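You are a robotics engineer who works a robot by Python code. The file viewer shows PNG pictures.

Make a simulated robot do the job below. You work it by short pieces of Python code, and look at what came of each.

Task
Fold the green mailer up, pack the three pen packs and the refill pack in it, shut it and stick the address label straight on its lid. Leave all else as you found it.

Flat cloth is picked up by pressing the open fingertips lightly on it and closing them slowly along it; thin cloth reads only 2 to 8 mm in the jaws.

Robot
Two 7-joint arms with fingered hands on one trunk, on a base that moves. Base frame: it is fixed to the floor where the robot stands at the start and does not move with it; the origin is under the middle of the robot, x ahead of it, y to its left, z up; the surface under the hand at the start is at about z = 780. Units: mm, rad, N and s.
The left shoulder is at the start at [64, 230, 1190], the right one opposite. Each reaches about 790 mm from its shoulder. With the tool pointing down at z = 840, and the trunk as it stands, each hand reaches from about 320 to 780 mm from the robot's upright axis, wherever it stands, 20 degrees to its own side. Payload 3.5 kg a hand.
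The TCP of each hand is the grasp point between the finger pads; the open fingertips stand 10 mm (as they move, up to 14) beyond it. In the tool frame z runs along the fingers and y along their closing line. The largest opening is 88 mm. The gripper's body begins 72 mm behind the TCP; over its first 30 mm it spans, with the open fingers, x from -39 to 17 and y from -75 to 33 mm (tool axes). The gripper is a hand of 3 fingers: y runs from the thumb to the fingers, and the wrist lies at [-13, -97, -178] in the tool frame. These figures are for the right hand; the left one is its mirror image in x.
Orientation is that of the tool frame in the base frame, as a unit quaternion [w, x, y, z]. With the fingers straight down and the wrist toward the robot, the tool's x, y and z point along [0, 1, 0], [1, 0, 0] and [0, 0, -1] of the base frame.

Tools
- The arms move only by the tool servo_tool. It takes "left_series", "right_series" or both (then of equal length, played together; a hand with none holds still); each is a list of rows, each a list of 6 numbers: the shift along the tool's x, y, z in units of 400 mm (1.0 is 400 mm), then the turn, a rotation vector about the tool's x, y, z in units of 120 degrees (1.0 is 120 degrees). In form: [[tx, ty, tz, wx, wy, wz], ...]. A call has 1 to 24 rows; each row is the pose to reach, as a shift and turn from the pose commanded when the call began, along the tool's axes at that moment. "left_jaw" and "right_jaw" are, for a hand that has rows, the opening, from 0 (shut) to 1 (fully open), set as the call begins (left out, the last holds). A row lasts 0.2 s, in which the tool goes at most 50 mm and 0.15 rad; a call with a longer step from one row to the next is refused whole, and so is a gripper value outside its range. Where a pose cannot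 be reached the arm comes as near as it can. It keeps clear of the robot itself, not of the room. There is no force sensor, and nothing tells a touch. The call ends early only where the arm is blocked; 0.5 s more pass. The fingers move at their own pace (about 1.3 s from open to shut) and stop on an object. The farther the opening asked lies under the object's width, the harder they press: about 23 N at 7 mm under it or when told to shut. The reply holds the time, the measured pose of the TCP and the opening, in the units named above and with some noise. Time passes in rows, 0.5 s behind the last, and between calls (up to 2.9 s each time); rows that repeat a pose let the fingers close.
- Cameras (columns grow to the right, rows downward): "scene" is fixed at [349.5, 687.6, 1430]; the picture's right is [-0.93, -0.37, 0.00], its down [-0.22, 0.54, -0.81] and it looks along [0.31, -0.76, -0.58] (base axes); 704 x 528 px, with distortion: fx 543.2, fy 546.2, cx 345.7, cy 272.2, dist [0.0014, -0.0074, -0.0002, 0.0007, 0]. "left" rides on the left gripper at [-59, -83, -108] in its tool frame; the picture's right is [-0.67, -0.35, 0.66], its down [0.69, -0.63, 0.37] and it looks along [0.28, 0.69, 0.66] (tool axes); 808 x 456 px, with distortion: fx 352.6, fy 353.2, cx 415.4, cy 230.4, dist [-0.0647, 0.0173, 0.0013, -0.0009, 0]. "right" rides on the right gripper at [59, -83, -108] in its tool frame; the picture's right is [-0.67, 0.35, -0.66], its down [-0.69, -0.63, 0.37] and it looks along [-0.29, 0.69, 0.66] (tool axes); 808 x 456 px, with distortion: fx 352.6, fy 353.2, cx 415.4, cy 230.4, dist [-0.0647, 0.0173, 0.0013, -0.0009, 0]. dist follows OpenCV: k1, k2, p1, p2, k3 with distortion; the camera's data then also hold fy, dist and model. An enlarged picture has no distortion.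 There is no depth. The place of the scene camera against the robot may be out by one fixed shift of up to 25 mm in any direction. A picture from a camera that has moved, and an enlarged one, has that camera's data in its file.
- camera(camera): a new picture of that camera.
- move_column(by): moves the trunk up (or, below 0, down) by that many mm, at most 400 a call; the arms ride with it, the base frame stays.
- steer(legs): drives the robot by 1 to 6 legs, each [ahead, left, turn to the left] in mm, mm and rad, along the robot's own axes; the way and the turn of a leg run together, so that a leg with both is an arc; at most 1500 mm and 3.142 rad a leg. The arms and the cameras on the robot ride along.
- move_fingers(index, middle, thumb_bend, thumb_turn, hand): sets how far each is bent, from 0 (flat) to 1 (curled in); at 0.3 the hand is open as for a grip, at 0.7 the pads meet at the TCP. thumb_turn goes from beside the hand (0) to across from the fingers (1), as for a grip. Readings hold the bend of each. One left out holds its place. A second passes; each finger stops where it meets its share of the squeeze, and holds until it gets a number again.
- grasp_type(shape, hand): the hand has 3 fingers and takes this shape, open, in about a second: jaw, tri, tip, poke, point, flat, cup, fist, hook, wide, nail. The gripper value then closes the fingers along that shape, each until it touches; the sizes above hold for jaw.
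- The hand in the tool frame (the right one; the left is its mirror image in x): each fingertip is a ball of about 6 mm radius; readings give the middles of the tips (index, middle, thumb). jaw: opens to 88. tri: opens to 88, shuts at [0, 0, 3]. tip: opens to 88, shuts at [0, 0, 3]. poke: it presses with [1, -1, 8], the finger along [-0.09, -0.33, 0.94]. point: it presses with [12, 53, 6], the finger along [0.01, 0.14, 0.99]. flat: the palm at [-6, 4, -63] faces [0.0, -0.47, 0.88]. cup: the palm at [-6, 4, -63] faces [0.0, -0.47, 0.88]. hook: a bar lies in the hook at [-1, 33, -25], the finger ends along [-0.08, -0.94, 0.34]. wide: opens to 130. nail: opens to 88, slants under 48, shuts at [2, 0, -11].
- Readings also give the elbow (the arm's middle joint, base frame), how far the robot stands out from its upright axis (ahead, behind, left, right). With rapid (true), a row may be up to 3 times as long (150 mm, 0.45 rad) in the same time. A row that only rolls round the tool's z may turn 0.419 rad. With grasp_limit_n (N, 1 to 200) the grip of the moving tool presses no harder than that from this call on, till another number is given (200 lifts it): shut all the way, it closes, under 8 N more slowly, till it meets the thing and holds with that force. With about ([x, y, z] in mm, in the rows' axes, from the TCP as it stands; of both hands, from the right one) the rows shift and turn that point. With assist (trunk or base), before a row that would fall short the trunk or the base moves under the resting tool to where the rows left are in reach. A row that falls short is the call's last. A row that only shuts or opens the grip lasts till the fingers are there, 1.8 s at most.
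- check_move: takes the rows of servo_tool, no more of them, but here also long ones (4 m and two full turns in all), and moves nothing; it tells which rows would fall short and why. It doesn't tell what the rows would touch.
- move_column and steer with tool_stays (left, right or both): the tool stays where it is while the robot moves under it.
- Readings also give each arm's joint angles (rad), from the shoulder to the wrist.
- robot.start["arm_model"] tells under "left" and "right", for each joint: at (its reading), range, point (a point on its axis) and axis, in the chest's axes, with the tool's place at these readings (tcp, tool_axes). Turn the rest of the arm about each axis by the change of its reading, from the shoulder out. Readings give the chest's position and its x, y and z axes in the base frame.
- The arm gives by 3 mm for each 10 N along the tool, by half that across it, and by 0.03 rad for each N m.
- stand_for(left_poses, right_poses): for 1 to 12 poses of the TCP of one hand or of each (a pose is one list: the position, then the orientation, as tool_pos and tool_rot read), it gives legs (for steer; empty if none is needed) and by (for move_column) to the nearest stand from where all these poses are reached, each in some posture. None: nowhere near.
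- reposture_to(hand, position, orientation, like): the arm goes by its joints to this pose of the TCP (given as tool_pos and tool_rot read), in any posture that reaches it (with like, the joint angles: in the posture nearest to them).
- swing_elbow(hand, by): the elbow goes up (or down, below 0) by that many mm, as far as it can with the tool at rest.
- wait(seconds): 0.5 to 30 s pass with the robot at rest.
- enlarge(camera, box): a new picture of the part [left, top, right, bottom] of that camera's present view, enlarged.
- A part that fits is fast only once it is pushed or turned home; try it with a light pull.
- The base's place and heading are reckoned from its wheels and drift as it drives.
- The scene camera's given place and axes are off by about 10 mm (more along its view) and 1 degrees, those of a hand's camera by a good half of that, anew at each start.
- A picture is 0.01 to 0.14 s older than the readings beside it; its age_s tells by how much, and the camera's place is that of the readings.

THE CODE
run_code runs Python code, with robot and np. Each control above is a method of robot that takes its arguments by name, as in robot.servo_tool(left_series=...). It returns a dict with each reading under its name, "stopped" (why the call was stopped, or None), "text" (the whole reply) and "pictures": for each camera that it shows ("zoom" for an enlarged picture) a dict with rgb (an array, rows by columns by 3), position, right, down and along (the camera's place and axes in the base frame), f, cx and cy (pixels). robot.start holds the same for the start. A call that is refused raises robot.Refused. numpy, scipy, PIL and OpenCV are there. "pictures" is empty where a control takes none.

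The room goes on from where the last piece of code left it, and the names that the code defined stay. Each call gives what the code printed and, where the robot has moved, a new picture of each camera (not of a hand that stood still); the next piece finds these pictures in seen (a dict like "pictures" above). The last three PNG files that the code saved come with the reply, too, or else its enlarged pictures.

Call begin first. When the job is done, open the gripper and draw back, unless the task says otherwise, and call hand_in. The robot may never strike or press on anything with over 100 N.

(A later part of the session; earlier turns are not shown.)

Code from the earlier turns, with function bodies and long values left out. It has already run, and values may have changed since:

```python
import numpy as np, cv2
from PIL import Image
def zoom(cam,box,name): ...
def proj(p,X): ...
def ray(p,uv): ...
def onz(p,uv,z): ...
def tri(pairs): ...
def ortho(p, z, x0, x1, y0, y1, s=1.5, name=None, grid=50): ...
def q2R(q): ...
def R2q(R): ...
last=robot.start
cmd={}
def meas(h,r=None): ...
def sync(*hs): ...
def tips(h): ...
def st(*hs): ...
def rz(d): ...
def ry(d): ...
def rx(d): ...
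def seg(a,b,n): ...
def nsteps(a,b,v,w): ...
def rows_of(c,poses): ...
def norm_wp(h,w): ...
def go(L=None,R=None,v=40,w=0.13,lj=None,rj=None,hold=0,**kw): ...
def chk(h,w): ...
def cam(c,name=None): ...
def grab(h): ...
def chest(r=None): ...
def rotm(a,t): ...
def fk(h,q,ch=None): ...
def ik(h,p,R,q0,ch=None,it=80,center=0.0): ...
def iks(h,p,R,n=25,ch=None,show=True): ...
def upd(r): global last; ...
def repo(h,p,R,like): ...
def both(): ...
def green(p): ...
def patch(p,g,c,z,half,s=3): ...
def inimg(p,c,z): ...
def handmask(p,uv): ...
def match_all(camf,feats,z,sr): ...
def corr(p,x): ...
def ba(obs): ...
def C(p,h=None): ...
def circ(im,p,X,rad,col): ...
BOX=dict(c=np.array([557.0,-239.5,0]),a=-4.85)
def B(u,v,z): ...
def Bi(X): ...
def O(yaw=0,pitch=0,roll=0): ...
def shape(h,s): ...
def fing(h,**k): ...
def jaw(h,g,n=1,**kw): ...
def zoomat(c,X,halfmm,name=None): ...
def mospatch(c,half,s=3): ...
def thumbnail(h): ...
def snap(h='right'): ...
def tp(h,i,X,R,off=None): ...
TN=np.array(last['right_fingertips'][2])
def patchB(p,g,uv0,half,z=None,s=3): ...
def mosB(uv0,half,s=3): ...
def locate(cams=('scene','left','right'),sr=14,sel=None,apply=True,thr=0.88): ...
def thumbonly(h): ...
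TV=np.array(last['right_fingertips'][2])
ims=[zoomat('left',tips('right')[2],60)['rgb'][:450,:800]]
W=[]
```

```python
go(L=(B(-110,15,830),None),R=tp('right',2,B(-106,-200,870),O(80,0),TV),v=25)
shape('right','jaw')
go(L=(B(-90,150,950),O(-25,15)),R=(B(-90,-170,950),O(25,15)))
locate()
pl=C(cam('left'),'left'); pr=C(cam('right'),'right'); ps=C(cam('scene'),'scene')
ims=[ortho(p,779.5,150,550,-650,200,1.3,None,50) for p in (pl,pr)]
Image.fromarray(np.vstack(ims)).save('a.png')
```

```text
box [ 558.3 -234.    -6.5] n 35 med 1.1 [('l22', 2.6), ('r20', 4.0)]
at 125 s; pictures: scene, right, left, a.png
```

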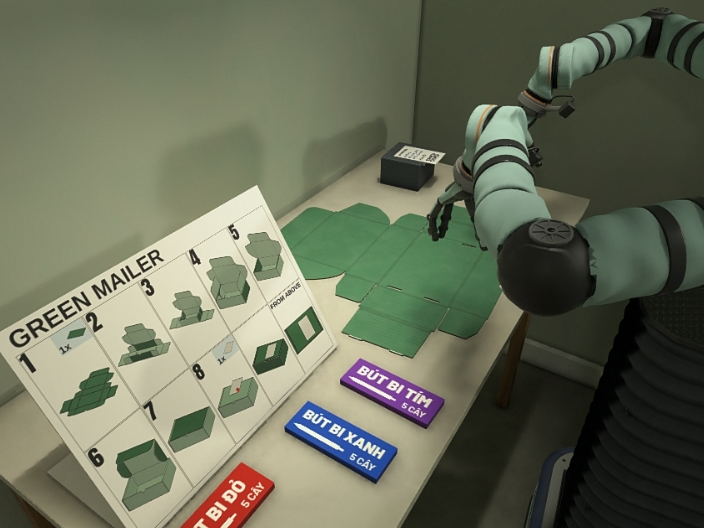

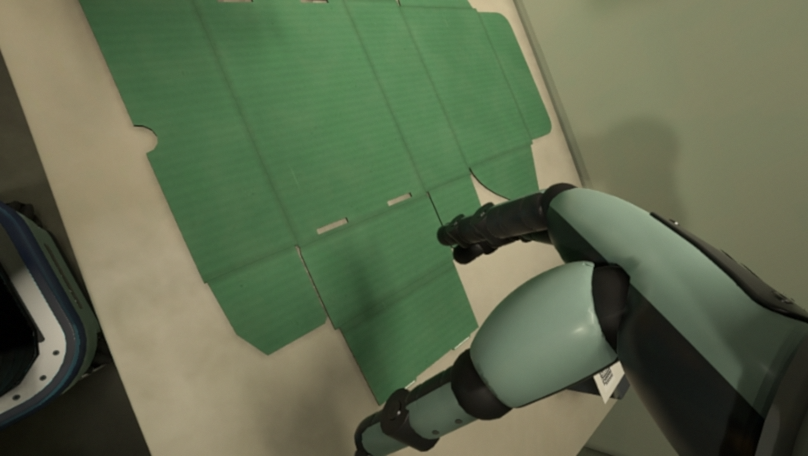

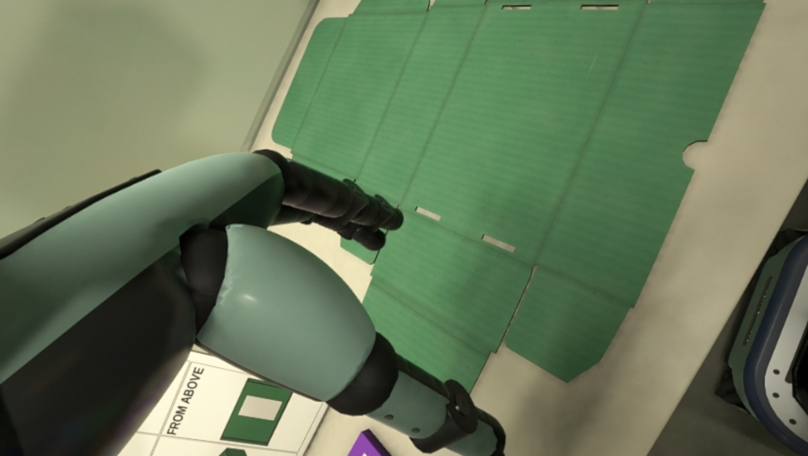

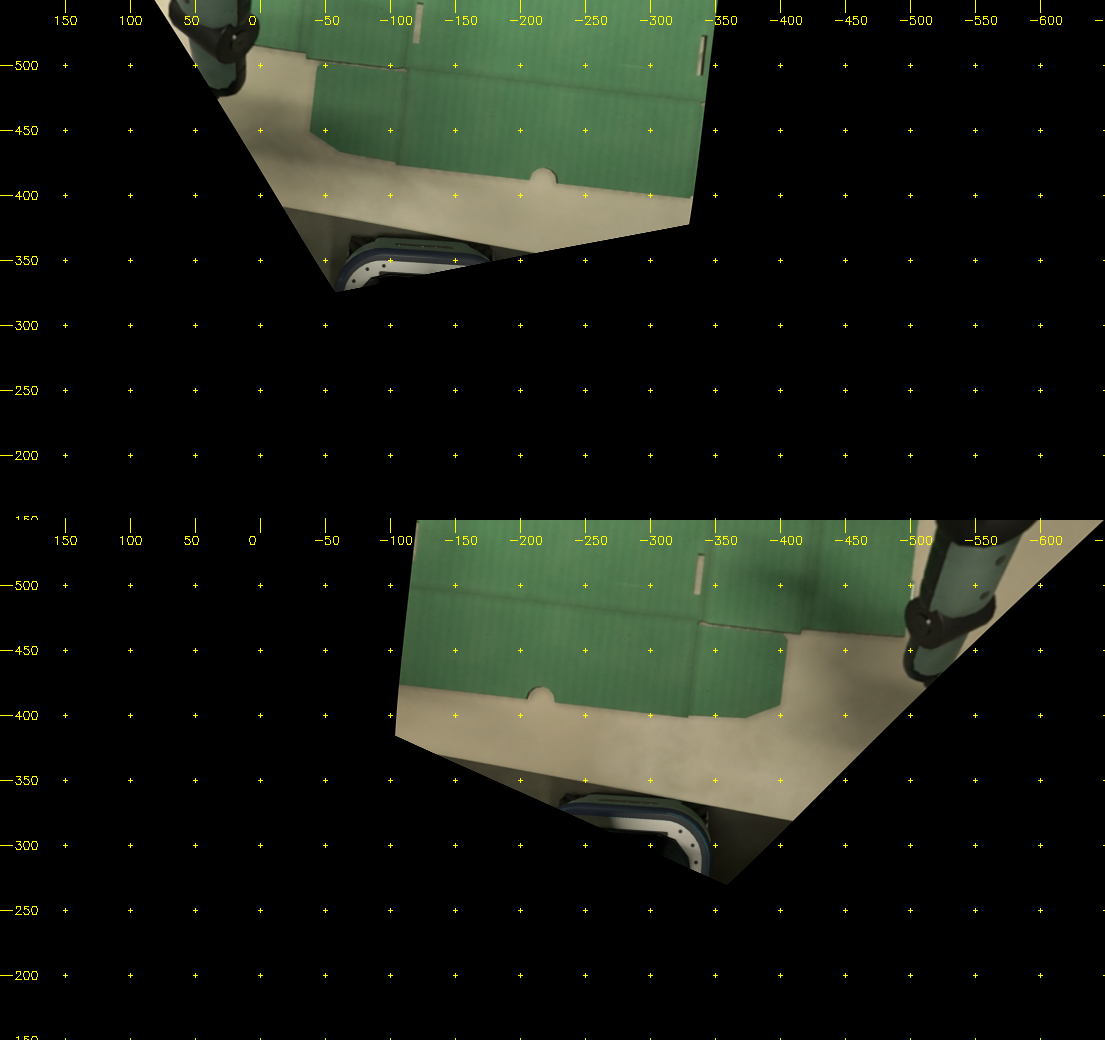

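```python
r=upd(robot.steer(legs=[[-130,35,-0.118]])); sync()
print(r['robot x, y, heading'],r['stands out'])
go(L=(B(-90,150,950),O(-25,15)),R=(B(-90,-170,950),O(25,15)))
locate(('scene',),apply=False); locate(('left',),apply=False); locate(('right',),apply=False); st()
```

```text
[-115.9, -110.5, -0.171] [537.0, 249.0, 469.0, 541.0]
box [ 558.5 -233.8   -6.5] n 18 med 1.0 [('s5', 2.7), ('s7', 2.6)]
box [ 558.2 -234.2   -6.4] n 8 med 0.7 []
box [ 560.7 -234.9   -6.4] n 10 med 0.5 [('r8', 3.3), ('r23', 2.7)]
left pos [488.4 -75.5 951.1] err [ 2.5 -0.7  1.1] rerr [0.5 0.1 0.1] gap 88.0 bend [0.3, 0.3, 0.3, 0.97] 
   q [1.344, 0.792, -1.007, 1.442, 1.684, -1.604, 0.991] elbow [283.0, 195.2, 1126.9]
right pos [ 450.2 -391.1  946.4] err [ 0.5  1.7 -3.6] rerr [-0.   0.4 -0. ] gap 83.7 bend [0.3, 0.3, 0.33, 0.98] 
   q [1.401, 0.887, -1.141, 1.342, 1.808, -1.424, 0.663] elbow [150.9, -543.4, 1148.9]
at 128 s; pictures: scene, right, left
```

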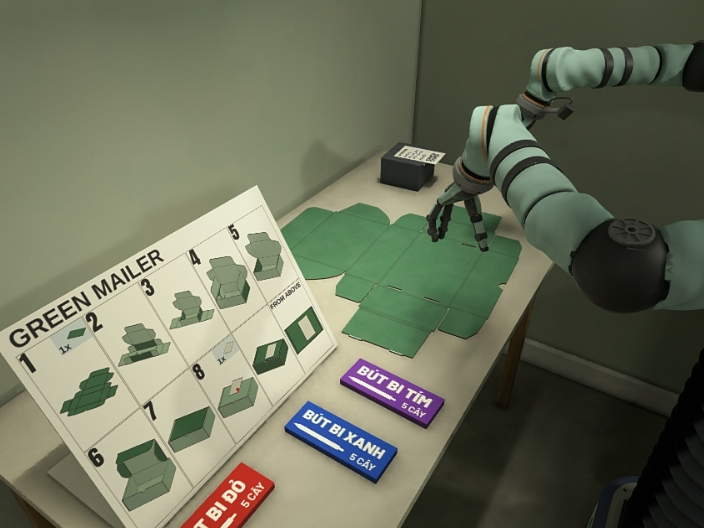

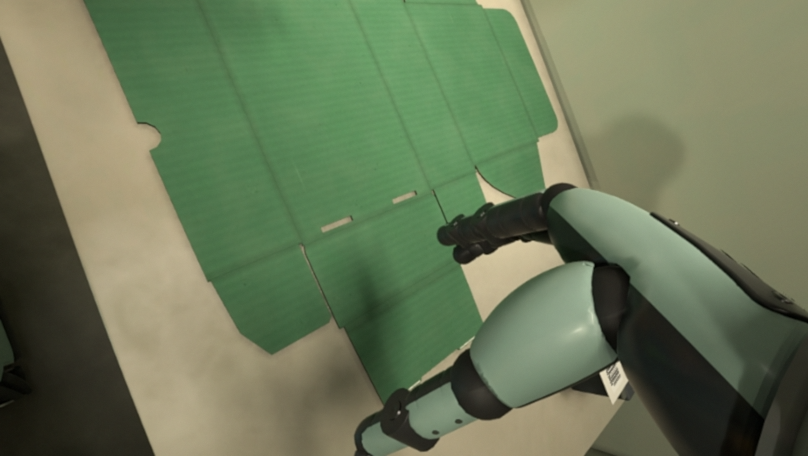

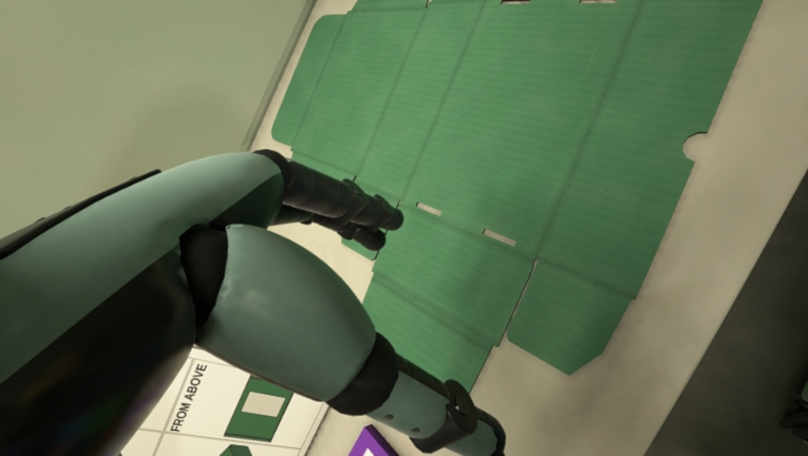

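```python
locate()
go(L=(B(12,115,820),O(-35)),R=(B(12,-115,820),O(35)),lj=1,rj=1)
go(L=(B(12,115,790.5),None),R=(B(12,-115,790.5),None),v=8,hold=1); st()
BOX.update(c=np.array([404.5,-225,0]),a=-10.4)
go(L=(B(12,115,790.5),O(-35)),R=(B(12,-115,790.5),O(35)),v=12); st()
go(L=(B(12,115,830),None),R=(B(12,-115,830),None),v=15)
go(L=(B(-60,170,930),O(-25,10)),R=(B(-60,-170,930),O(25,10)))
locate(sr=30)
```

```text
box [ 558.8 -234.3   -6.4] n 37 med 1.4 [('s5', 4.5), ('r8', 4.4), ('r22', 3.7), ('r23', 4.8), ('r24', 4.1)]
STOPPED: right hand out of reach, approached as far as the arm can
1.365, 0.264, -0.885, 0.218, 1.77, -0.916, -0.45]
right_elbow: [203.4, -383.2, 1082.3]
right hand out of reach, approached as far as the arm can: row 5 (row 5: the arm is stretched; short by 5.0 mm and 0.0 rad)
left joints allow a turn about the tool's z of: [0.175, -1.222]
right joints allow a turn about the tool's z of: [0.0, 0.0]
trunk travel left (down, up): [-238.0, 216.0]
robot x, y, heading: [-115.7, -110.5, -0.171]
stands out: [764.0, 249.0, 345.0, 305.0]
chest position: [-99.2, -110.8, 1161.1]
chest axes: [[0.977, -0.1696, -0.1291], [0.171, 0.9853, -0.0002], [0.1273, -0.0219, 0.9916]]
STOPPED: right hand out of reach, approached as far as the arm can
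 [1.358, 0.255, -0.881, 0.208, 1.77, -0.906, -0.463]
right_elbow: [201.9, -380.7, 1077.8]
right hand out of reach, approached as far as the arm can: row 2 (row 2: the arm is stretched; short by 8.0 mm and 0.0 rad)
left joints allow a turn about the tool's z of: [0.0, -1.047]
right joints allow a turn about the tool's z of: [0.0, 0.0]
trunk travel left (down, up): [-238.0, 216.0]
robot x, y, heading: [-115.7, -110.5, -0.171]
stands out: [762.0, 249.0, 336.0, 304.0]
chest position: [-99.3, -110.9, 1161.1]
chest axes: [[0.977, -0.1696, -0.1291], [0.171, 0.9853, -0.0001], [0.1272, -0.022, 0.9916]]
left pos [ 583.6 -120.6  805.2] err [0. 0. 0.] rerr [0. 0. 0.] gap 88.0 bend [0.3, 0.3, 0.3, 0.97] 
   q [1.22, 0.375, -0.899, 0.649, 1.407, -0.885, 0.063] elbow [271.7, 92.6, 1048.6]
right pos [ 557.5 -349.5  812. ] err [0. 0. 0.] rerr [0. 0. 0.] gap 83.6 bend [0.3, 0.3, 0.33, 0.97] 
   q [1.358, 0.255, -0.881, 0.208, 1.77, -0.906, -0.463] elbow [201.9, -380.7, 1077.8]
left pos [ 436.8 -116.1  791.4] err [-0.3 -2.   0.9] rerr [ 0.  -0.4  0.1] gap 88.0 bend [0.3, 0.29, 0.3, 0.97] 
   q [0.915, 0.686, -0.993, 1.585, 1.038, -1.054, 0.728] elbow [228.2, 208.4, 1005.0]
right pos [ 393.7 -341.5  791.7] err [-1.8 -1.2  1.2] rerr [ 0.1 -0.3 -0.2] gap 83.6 bend [0.3, 0.29, 0.33, 0.97] 
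   q [1.031, 0.904, -1.234, 1.651, 1.065, -0.826, 0.792] elbow [96.7, -571.1, 1060.1]
too few []
at 138 s; pictures: scene, right, left
```

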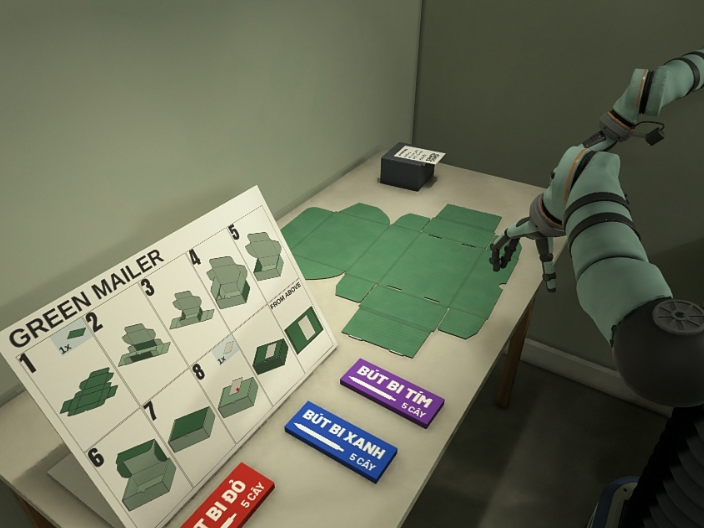

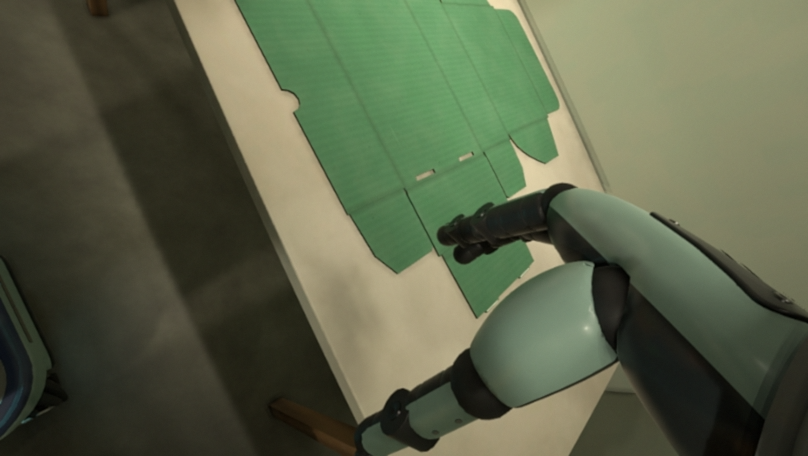

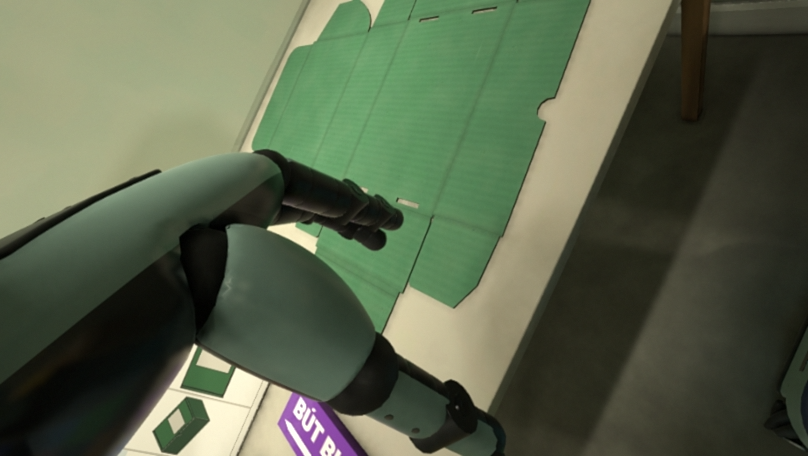

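```python
_go0=go
class Halt(Exception): pass
def go(*a,**k):
    if not _go0(*a,**k): raise Halt('move stopped')
    return True
BOX.update(c=np.array([558.5,-234.2,0]),a=-6.4)
upd(robot.move_column(by=-50)); sync(); locate()
print(chk('right',(B(8,-115,790),O(20)))); print(chk('left',(B(8,115,790),O(-20))))
go(L=(B(8,115,820),O(-20)),R=(B(8,-115,820),O(20)),lj=1,rj=1)
go(L=(B(8,115,790),None),R=(B(8,-115,790),None),v=8,hold=1); st()
BOX.update(c=np.array([404.5,-225,0]),a=-10.4)
go(L=(B(8,115,790),O(-20)),R=(B(8,-115,790),O(20)),v=12); st()
go(L=(B(8,115,830),None),R=(B(8,-115,830),None),v=15)
go(L=(B(-40,170,930),O(-25,10)),R=(B(-40,-170,930),O(25,10)))
locate(sr=30)
```

```text
box [ 557.9 -234.1   -6.4] n 40 med 1.3 [('s5', 4.0), ('l22', 3.3), ('l23', 3.3), ('l25', 3.0)]
every row is in reach
right fingertips at the last pose, as now bent (base frame): [[601.0, -334.0, 787.0], [605.0, -348.0, 786.0], [506.0, -362.0, 788.0]]
every row is in reach
left fingertips at the last pose, as now bent (base frame): [[621.0, -149.0, 788.0], [628.0, -137.0, 787.0], [535.0, -100.0, 789.0]]
left pos [ 577.5 -121.7  792.2] err [-1.3 -1.   2.2] rerr [ 0.1 -0.4 -0.4] gap 88.0 bend [0.3, 0.3, 0.3, 0.97] 
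   q [1.272, 0.571, -1.044, 1.084, 1.159, -1.042, 0.831] elbow [295.4, 136.8, 1008.5]
right pos [ 555.1 -349.8  791.7] err [ 2.1 -0.5  1.7] rerr [ 0.2 -0.3 -0.5] gap 87.4 bend [0.3, 0.3, 0.33, 0.97] 
   q [1.307, 0.576, -1.073, 0.953, 1.333, -0.925, 0.524] elbow [192.7, -479.4, 1017.6]
left pos [ 435.4 -115.2  792.2] err [ 2.3 -1.9  2.2] rerr [-0.3 -0.9 -0. ] gap 87.5 bend [0.3, 0.31, 0.29, 0.97] 
   q [1.086, 0.801, -1.079, 1.833, 0.991, -1.325, 1.325] elbow [266.8, 221.9, 985.6]
right pos [ 395.2 -338.9  791. ] err [3.6 0.7 1. ] rerr [ 0.1 -0.6 -0.1] gap 87.7 bend [0.3, 0.3, 0.29, 0.97] 
   q [1.054, 0.956, -1.087, 1.883, 1.005, -1.213, 1.278] elbow [107.5, -582.1, 1010.1]
too few []
at 149 s; pictures: scene, right, left
```

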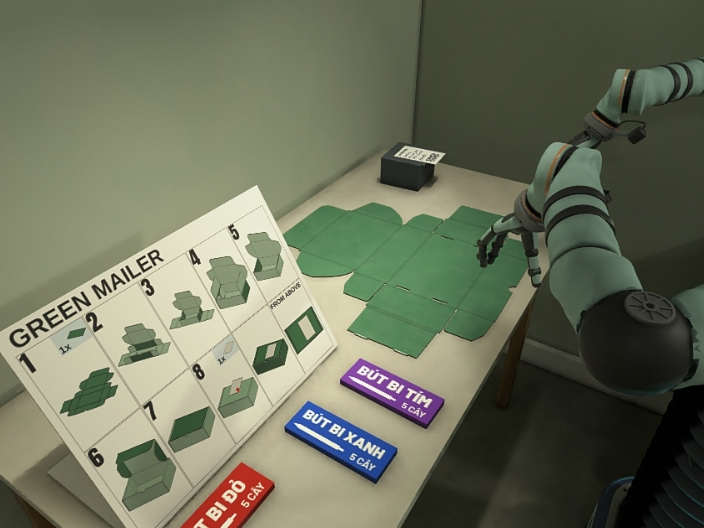

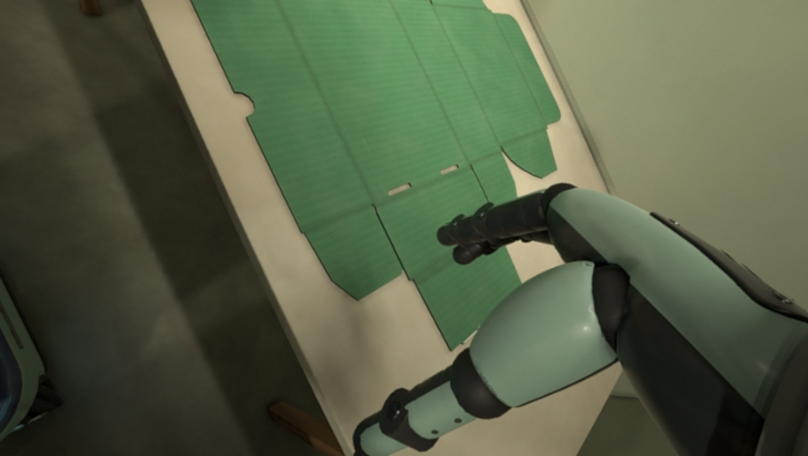

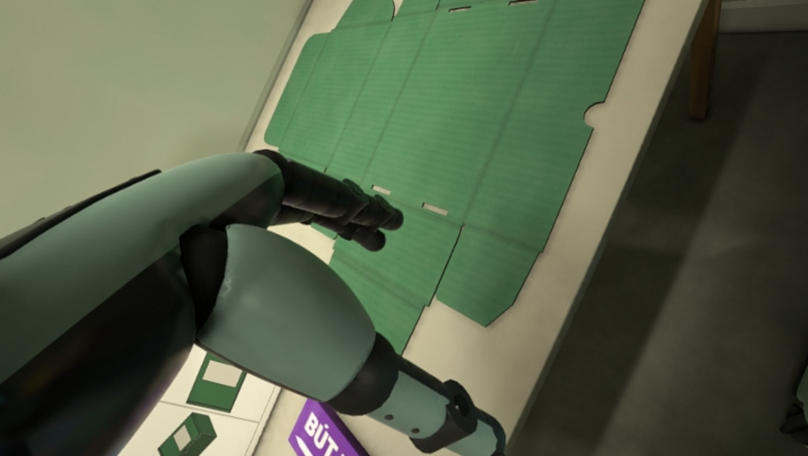

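```python
BOX.update(c=np.array([528,-234.2,0]),a=-8)
locate(sr=30)
def ovl(p,polys,col=(255,0,0),im=None):
    im=p['rgb'].copy() if im is None else im
    for P in polys:
        P=np.array(P,float); Q=np.vstack([np.linspace(P[i],P[i+1],8) for i in range(len(P)-1)])
        uv=proj(p,Q); ok=(np.abs(uv)<3000).all(1)
        d=Q-p['position']; ok&=(d@p['along'])/np.linalg.norm(d,axis=1)>0.45
        for i in range(len(Q)-1):
            if ok[i] and ok[i+1]: cv2.line(im,tuple((uv[i]*16).astype(int).tolist()),tuple((uv[i+1]*16).astype(int).tolist()),col,1,cv2.LINE_AA,4)
    return im
ps=C(cam('scene'),'scene')
ortho(ps,782,250,1000,-700,450,1.0,'a.png')
```

```text
box [ 538.3 -238.7   -9.2] n 39 med 1.7 [('s14', 2.9), ('s20', 3.0), ('l23', 4.0), ('l24', 3.2), ('r23', 3.4), ('r24', 2.9), ('r25', 3.1)]
at 149 s; pictures: a.png
```

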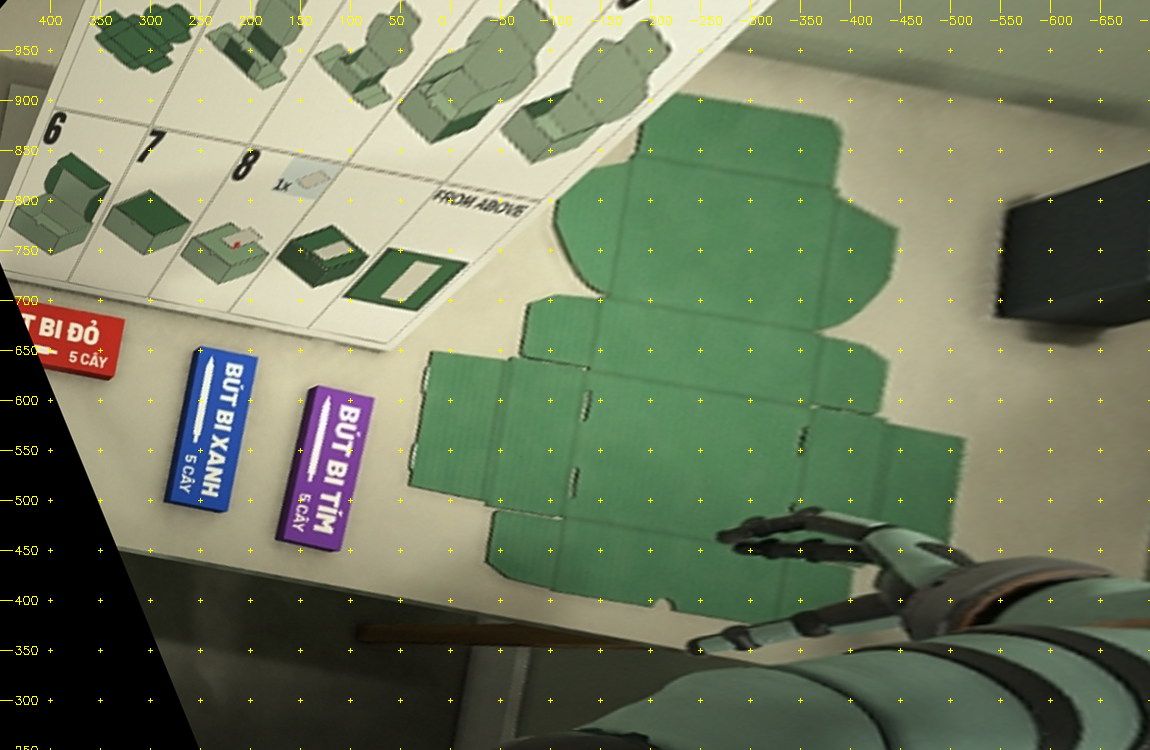

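```python
FL=np.array([2,49.5,2.2]); FR=np.array([-2,49.5,2.4])
def hooks(u,z,pitch=6,v=228): return dict(L=tp('left',0,B(u,v,z),O(0,pitch),FL),R=tp('right',0,B(u,-v,z),O(0,pitch),FR))
a=hooks(84,787); print(chk('left',a['L'])); print(chk('right',a['R']))
go(**hooks(84,830)); go(**hooks(84,787.5),v=10,hold=1)
print(Bi(tips('left')),Bi(tips('right')))
go(**hooks(74,787.5),v=4)
go(**hooks(44,787.5),v=8)
print(Bi(tips('left')),Bi(tips('right')))
```

```text
every row is in reach
left fingertips at the last pose, as now bent (base frame): [[657.0, -36.0, 787.0], [661.0, -22.0, 786.0], [561.0, -15.0, 798.0]]
every row is in reach
right fingertips at the last pose, as now bent (base frame): [[586.0, -472.0, 786.0], [585.0, -486.0, 784.0], [488.0, -460.0, 798.0]]
[[ 86.078 219.077 786.972]
 [ 87.476 232.974 785.797]
 [-11.3   224.278 797.96 ]] [[  86.627 -219.404  787.488]
 [  87.142 -234.104  786.347]
 [ -13.582 -224.387  798.322]]
[[ 46.834 218.834 786.624]
 [ 44.984 231.931 786.259]
 [-52.512 224.024 798.113]] [[  47.244 -220.12   788.256]
 [  46.389 -235.126  786.468]
 [ -52.982 -225.096  798.944]]
at 155 s; pictures: scene, right, left
```

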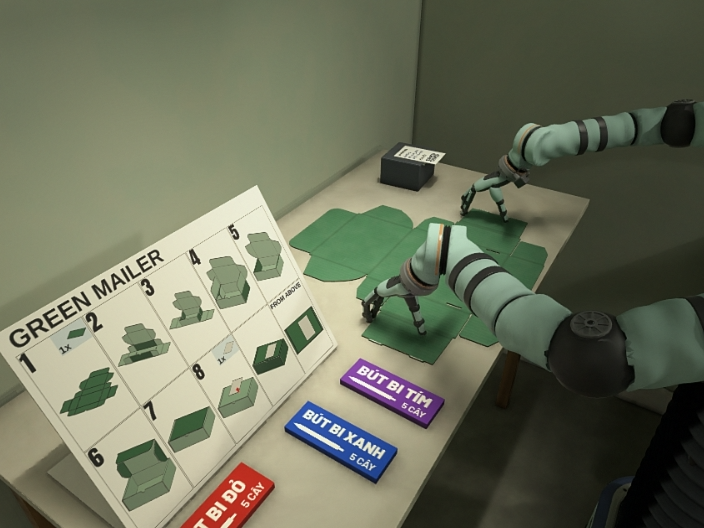

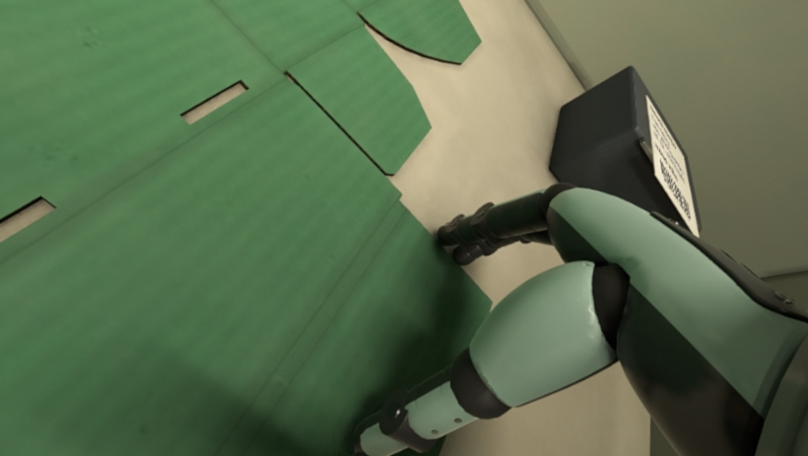

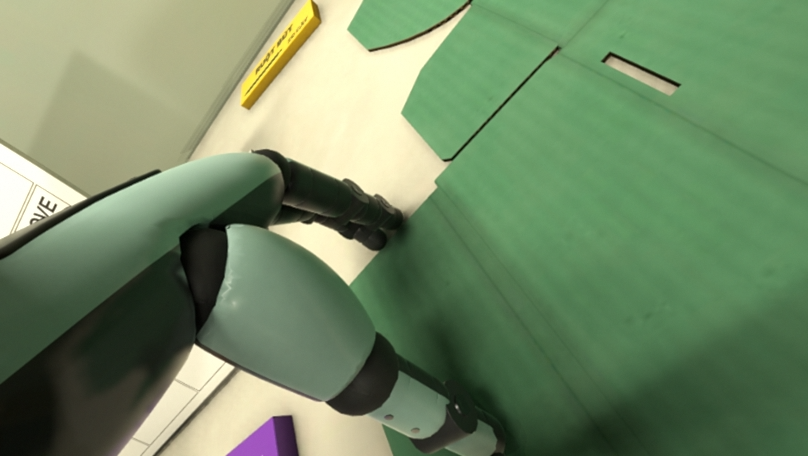

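```python
BOX.update(c=np.array([404.5,-220,0]),a=-10.4)
go(**hooks(73,787.5),v=10)
go(**hooks(82,800),v=8)
go(L=(B(-40,170,930),O(-25,10)),R=(B(-40,-170,930),O(25,10)))
locate(sr=20)
```

```text
box [ 409.7 -218.2  -11.1] n 35 med 1.0 [('s0', 4.1), ('s2', 3.1), ('s14', 2.8)]
at 160 s; pictures: scene, right, left
```

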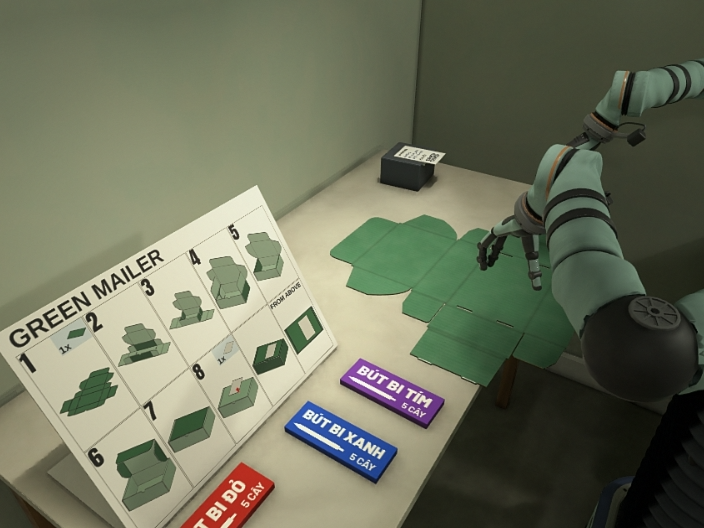

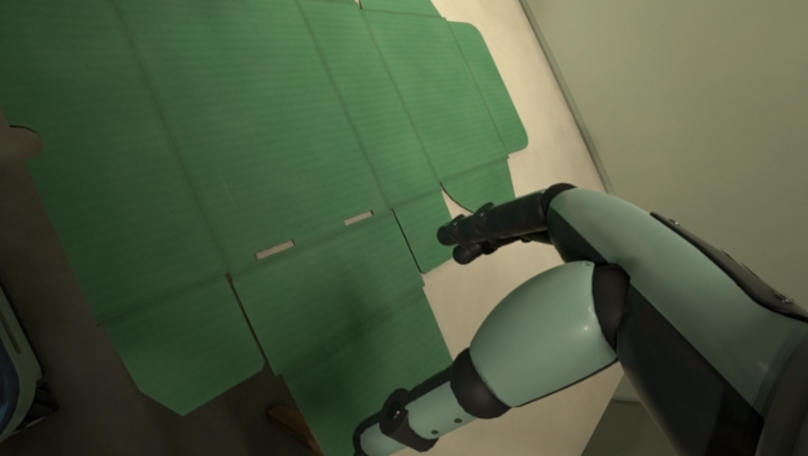

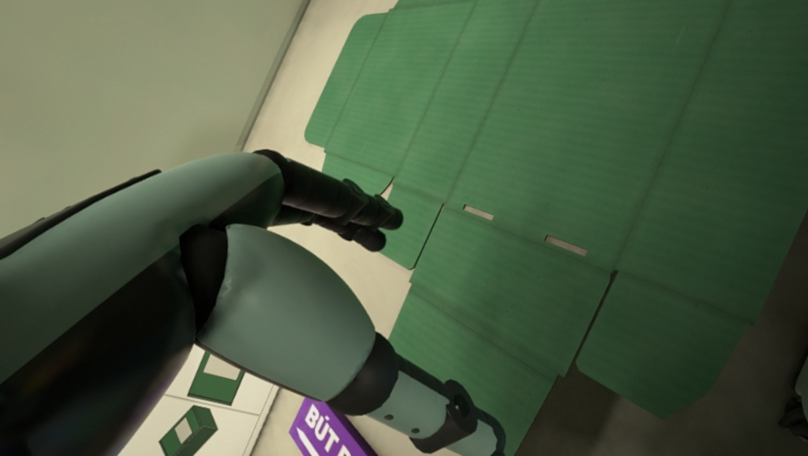

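```python
def arc(H,e,n,rho,ths,d=8.0):
    H,e,n=map(lambda a:np.array(a,float),(H,e,n)); out=[]
    for i,t in enumerate(np.radians(ths)):
        r=rho[i] if np.ndim(rho) else rho
        out.append(H+r*(e*np.cos(t)+n*np.sin(t))-d*(-e*np.sin(t)+n*np.cos(t)))
    return out
def hookshape(h):
    shape(h,'nail'); jaw(h,0.5,3); fing(h,index=1.0); upd(robot.wait(seconds=1.0))
    return np.array(last[h+'_fingertips'][2])
TN=hookshape('right'); print(last['right_fingertips'])
go(L=(B(5,35,830),O(-55)),R=tp('right',2,B(-112,-205,840),O(88,-15),TN))
go(L=(B(5,35,788),None),R=tp('right',2,B(-112,-205,768),O(88,-15),TN),v=15)
go(R=tp('right',2,B(-112,-169,768),O(88,-15),TN),v=10)
st()
HE=[-112,-112,781.5]
go(R=[tp('right',2,B(*x),O(88,-15),TN) for x in arc(HE,[0,-1,0],[0,0,1],57,np.arange(0,46,7.5))])
z=zoomat('left',B(-112,-140,810),90,'a.png')
```

```text
[[4.1, -7.9, -45.2], [-7.1, -3.3, -38.7], [-0.5, -28.3, -11.1]]
left pos [ 422.6 -184.9  791.1] err [ 1.2 -0.   3.1] rerr [-1.  -0.8 -0.1] gap 87.9 bend [0.3, 0.3, 0.29, 0.97] 
   q [1.115, 0.649, -1.011, 1.611, 1.321, -1.087, 0.412] elbow [273.0, 176.0, 973.3]
right pos [ 275.3 -333.3  763.4] err [ 1.8 -0.4 -1.2] rerr [ 0.2  0.  -0.4] gap 29.4 bend [1.0, 0.93, 0.38, 1.0] 
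   q [0.66, 1.094, -0.82, 1.866, 2.112, -0.918, -0.85] elbow [15.0, -616.3, 979.5]
at 171 s; pictures: scene, right, left, a.png
```

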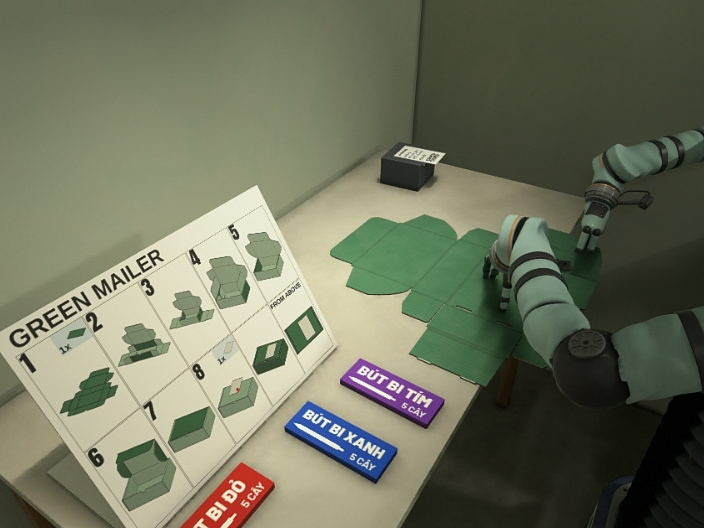

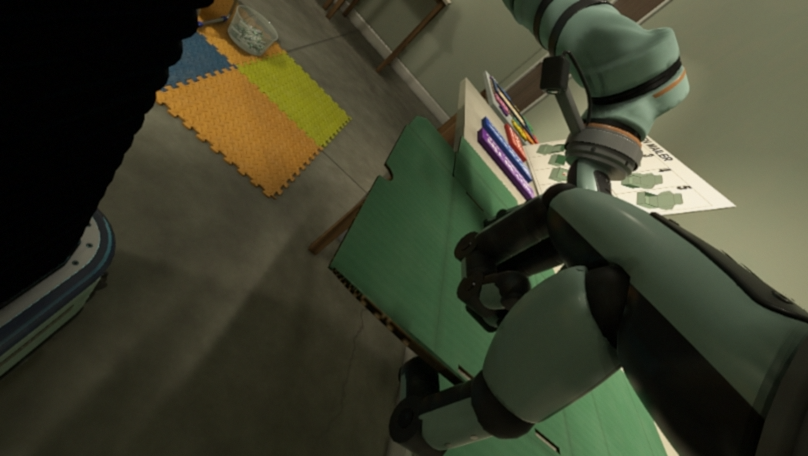

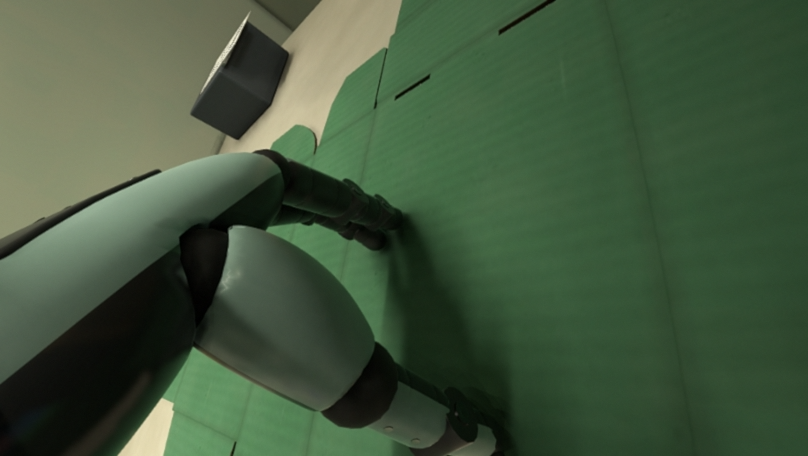

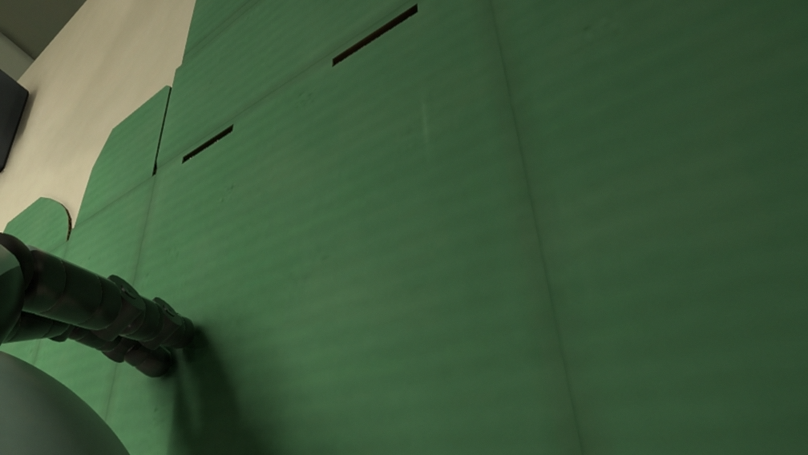

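```python
def mir(P,s): return [(u,s*v) for u,v in P]
PAN={'base':(None,None,None,[(-75,-117),(-75,117),(75,117),(75,-117)]),
 'F':('base',(-75,0),(-1,0),[(-75,-113.5),(-149.3,-113.5),(-149.3,113.5),(-75,113.5)]),
 'K':('base',(75,0),(1,0),[(75,-113.5),(149.3,-113.5),(149.3,113.5),(75,113.5)]),
 'lid':('K',(149.3,0),(1,0),[(149.3,-105),(292.6,-105),(292.6,105),(149.3,105)]),
 'T':('lid',(292.6,0),(1,0),[(292.6,-99),(341,-99),(355,-93),(361.5,-79),(361.5,79),(355,93),(341,99),(292.6,99)])}
for n,s in (('l',1),('r',-1)):
    PAN['Fe'+n]=('F',(0,s*112),(0,s),mir([(-77,112),(-79,177),(-83,181),(-130,181),(-142.5,157),(-146.5,112)],s))
    PAN['Ke'+n]=('K',(0,s*112),(0,s),mir([(77,112),(77,177),(81,181),(130,181),(142.5,157),(146.5,112)],s))
    PAN['W'+n]=('lid',(0,s*105),(0,s),mir([(151,105),(156,121),(168,137),(187,153),(213,169),(263.6,169),(286,105)],s))
    PAN['S'+n]=('base',(0,s*117),(0,s),mir([(-75,117),(-75,191),(75,191),(75,117)],s))
    PAN['M'+n]=('S'+n,(0,s*191),(0,s),mir([(-71,191),(-71,199),(71,199),(71,191)],s))
    PAN['I'+n]=('M'+n,(0,s*199),(0,s),mir([(-71,199),(-68,269),(68,269),(71,199)],s))
ANG={k:0.0 for k in PAN}
ZH=781.0
def panT(k,A=None):
    A=A or ANG
    par,h,e,_=PAN[k]
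    if par is None: return np.eye(3),np.zeros(3)
    R0,t0=panT(par,A); ax=np.cross([e[0],e[1],0],[0,0,1.]); R=rotm(ax,np.radians(A[k])); H=np.array([h[0],h[1],ZH])
    return R0@R, t0+R0@(H-R@H)
def PB(k,u,v,dz=0,A=None):
    R,t=panT(k,A); return R@np.array([u,v,ZH+dz])+t
def poly(k,A=None,dz=0):
    R,t=panT(k,A); P=np.array([(u,v,ZH+dz) for u,v in PAN[k][3]]); P=np.vstack([P,P[:1]])@R.T+t
    return BOX['c']+rz(BOX['a']).apply(P)
def show(cams=('scene','right','left'),keys=None,name='a.png',ps=None):
    ims=[]
    for c in cams:
        p=zoomat('scene',B(20,0,840),290) if c=='scene' else C(cam(c),c)
        im=ovl(p,[poly(k) for k in (keys or PAN)]); ims.append(np.pad(im,((0,0),(0,max(0,808-im.shape[1])),(0,0)))[:,:808])
    Image.fromarray(np.vstack(ims)).save(name)
go(R=[tp('right',2,B(*x),O(88,-15),TN) for x in arc(HE,[0,-1,0],[0,0,1],57,np.arange(52.5,91,7.5))],hold=2)
ANG['Fer']=90; show(('scene','right'),name='a.png')
go(R=[tp('right',2,B(*x),O(88,-15),TN) for x in arc(HE,[0,-1,0],[0,0,1],57,np.arange(82.5,10,-7.5))],hold=2)
go(R=tp('right',2,B(-112,-215,830),O(80,-15),TN))
ANG['Fer']=60; show(('scene','right'),name='b.png')
```

```text
at 176 s; pictures: scene, right, left, a.png, b.png
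```

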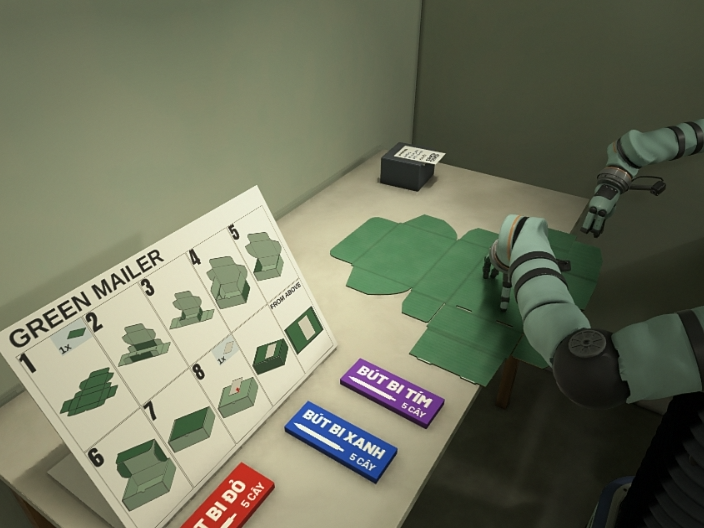

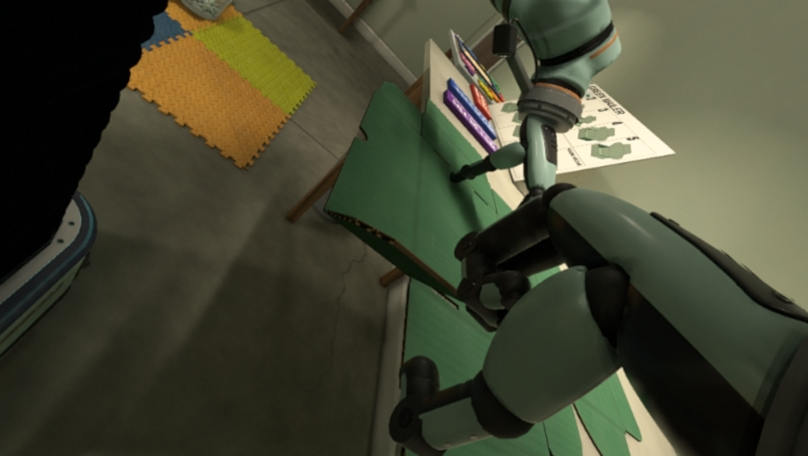

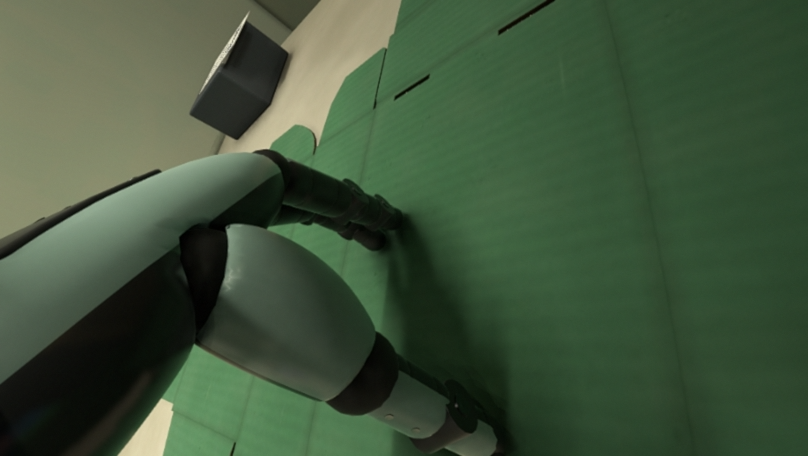

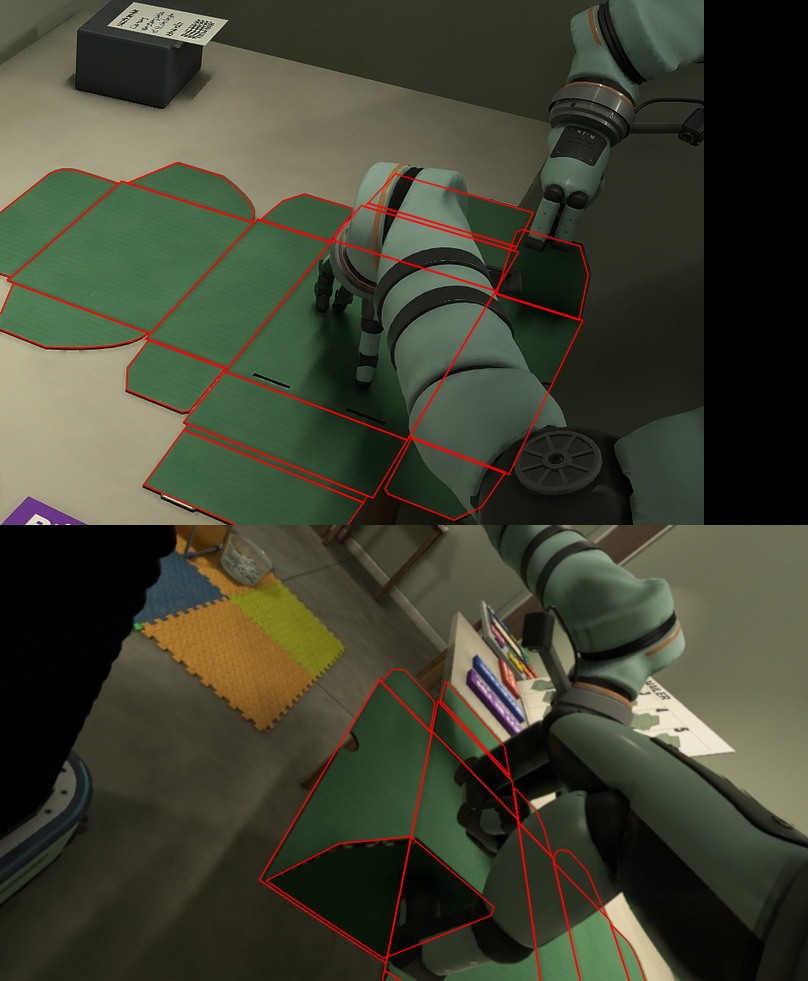

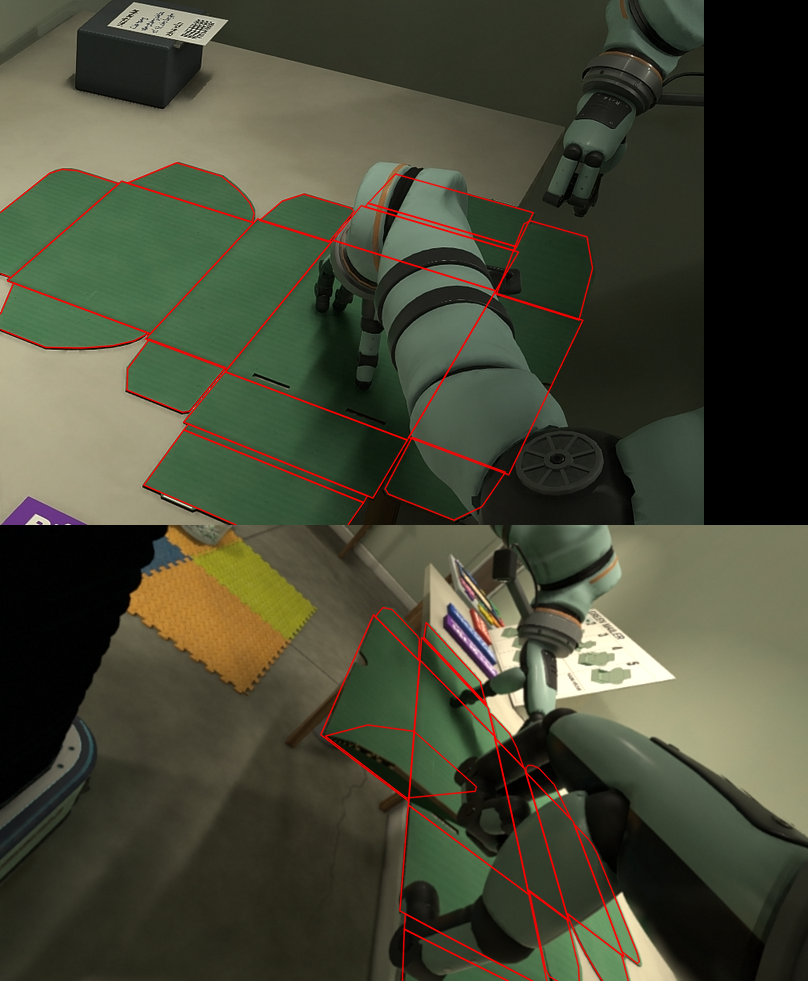

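```python
def edgemap(p):
    im=cv2.GaussianBlur(np.log(p['rgb'].astype(np.float32)+12),(0,0),1.2)
    return cv2.Sobel(im,cv2.CV_32F,1,0),cv2.Sobel(im,cv2.CV_32F,0,1)
def escore(p,E,polys):
    tot=0;n=0;H,W=p['rgb'].shape[:2]
    for P in polys:
        for i in range(len(P)-1):
            L=np.linalg.norm(P[i+1]-P[i]); m=max(2,int(L/3)); Q=np.linspace(P[i],P[i+1],m); uv=proj(p,Q)
            t=uv[-1]-uv[0]; t/=np.linalg.norm(t)+1e-9
            d=Q-p['position']; ok=(uv[:,0]>2)&(uv[:,0]<W-3)&(uv[:,1]>2)&(uv[:,1]<H-3)&((d@p['along'])/np.linalg.norm(d,axis=1)>0.5)
            if not ok.any(): continue
            x=np.round(uv[ok]).astype(int); gx=E[0][x[:,1],x[:,0]]; gy=E[1][x[:,1],x[:,0]]
            gn=np.linalg.norm(-t[1]*gx+t[0]*gy,axis=1); gt=np.linalg.norm(t[0]*gx+t[1]*gy,axis=1)
            tot+=np.clip(gn-1.5*gt,0,0.8).sum(); n+=m
    return tot
def views(cams,half=260,ctr=None):
    return [zoomat('scene',B(20,0,840) if ctr is None else ctr,half) if c=='scene' else C(cam(c),c) for c in cams]
def kids(k): return [k]+[x for c in PAN if PAN[c][0]==k for x in kids(c)]
def fitang(keys,lo,hi,ps,setit=True,sub=False):
    Es=[edgemap(p) for p in ps]
    for k in ([keys] if isinstance(keys,str) else keys):
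        As=np.arange(lo,hi+.1,1.0); sc=np.array([[escore(p,E,[poly(x,{**ANG,k:a}) for x in (kids(k) if sub else [k])]) for p,E in zip(ps,Es)] for a in As])
        best=As[sc.sum(1).argmax()]; print(k,best,'per view',As[sc.argmax(0)],(sc.max(0)-np.median(sc,0)).round(0))
        if setit: ANG[k]=float(best)
def draw(ps,keys=None,name='a.png'):
    ims=[]
    for p in ps:
        im=ovl(p,[poly(k) for k in (keys or PAN)]); ims.append(np.pad(im,((0,0),(0,max(0,808-im.shape[1])),(0,0)))[:,:808])
    Image.fromarray(np.vstack(ims)).save(name)
ps=views(('scene','right')); fitang('Fer',10,90,ps)
upd(robot.wait(seconds=15)); ps=views(('scene','right')); fitang('Fer',10,90,ps); draw(ps,['Fer','F'])
```

```text
Fer 38.0 per view [45. 38.] [ 6. 33.]
Fer 45.0 per view [45. 38.] [ 7. 31.]
at 192 s; pictures: scene, left, a.png
```

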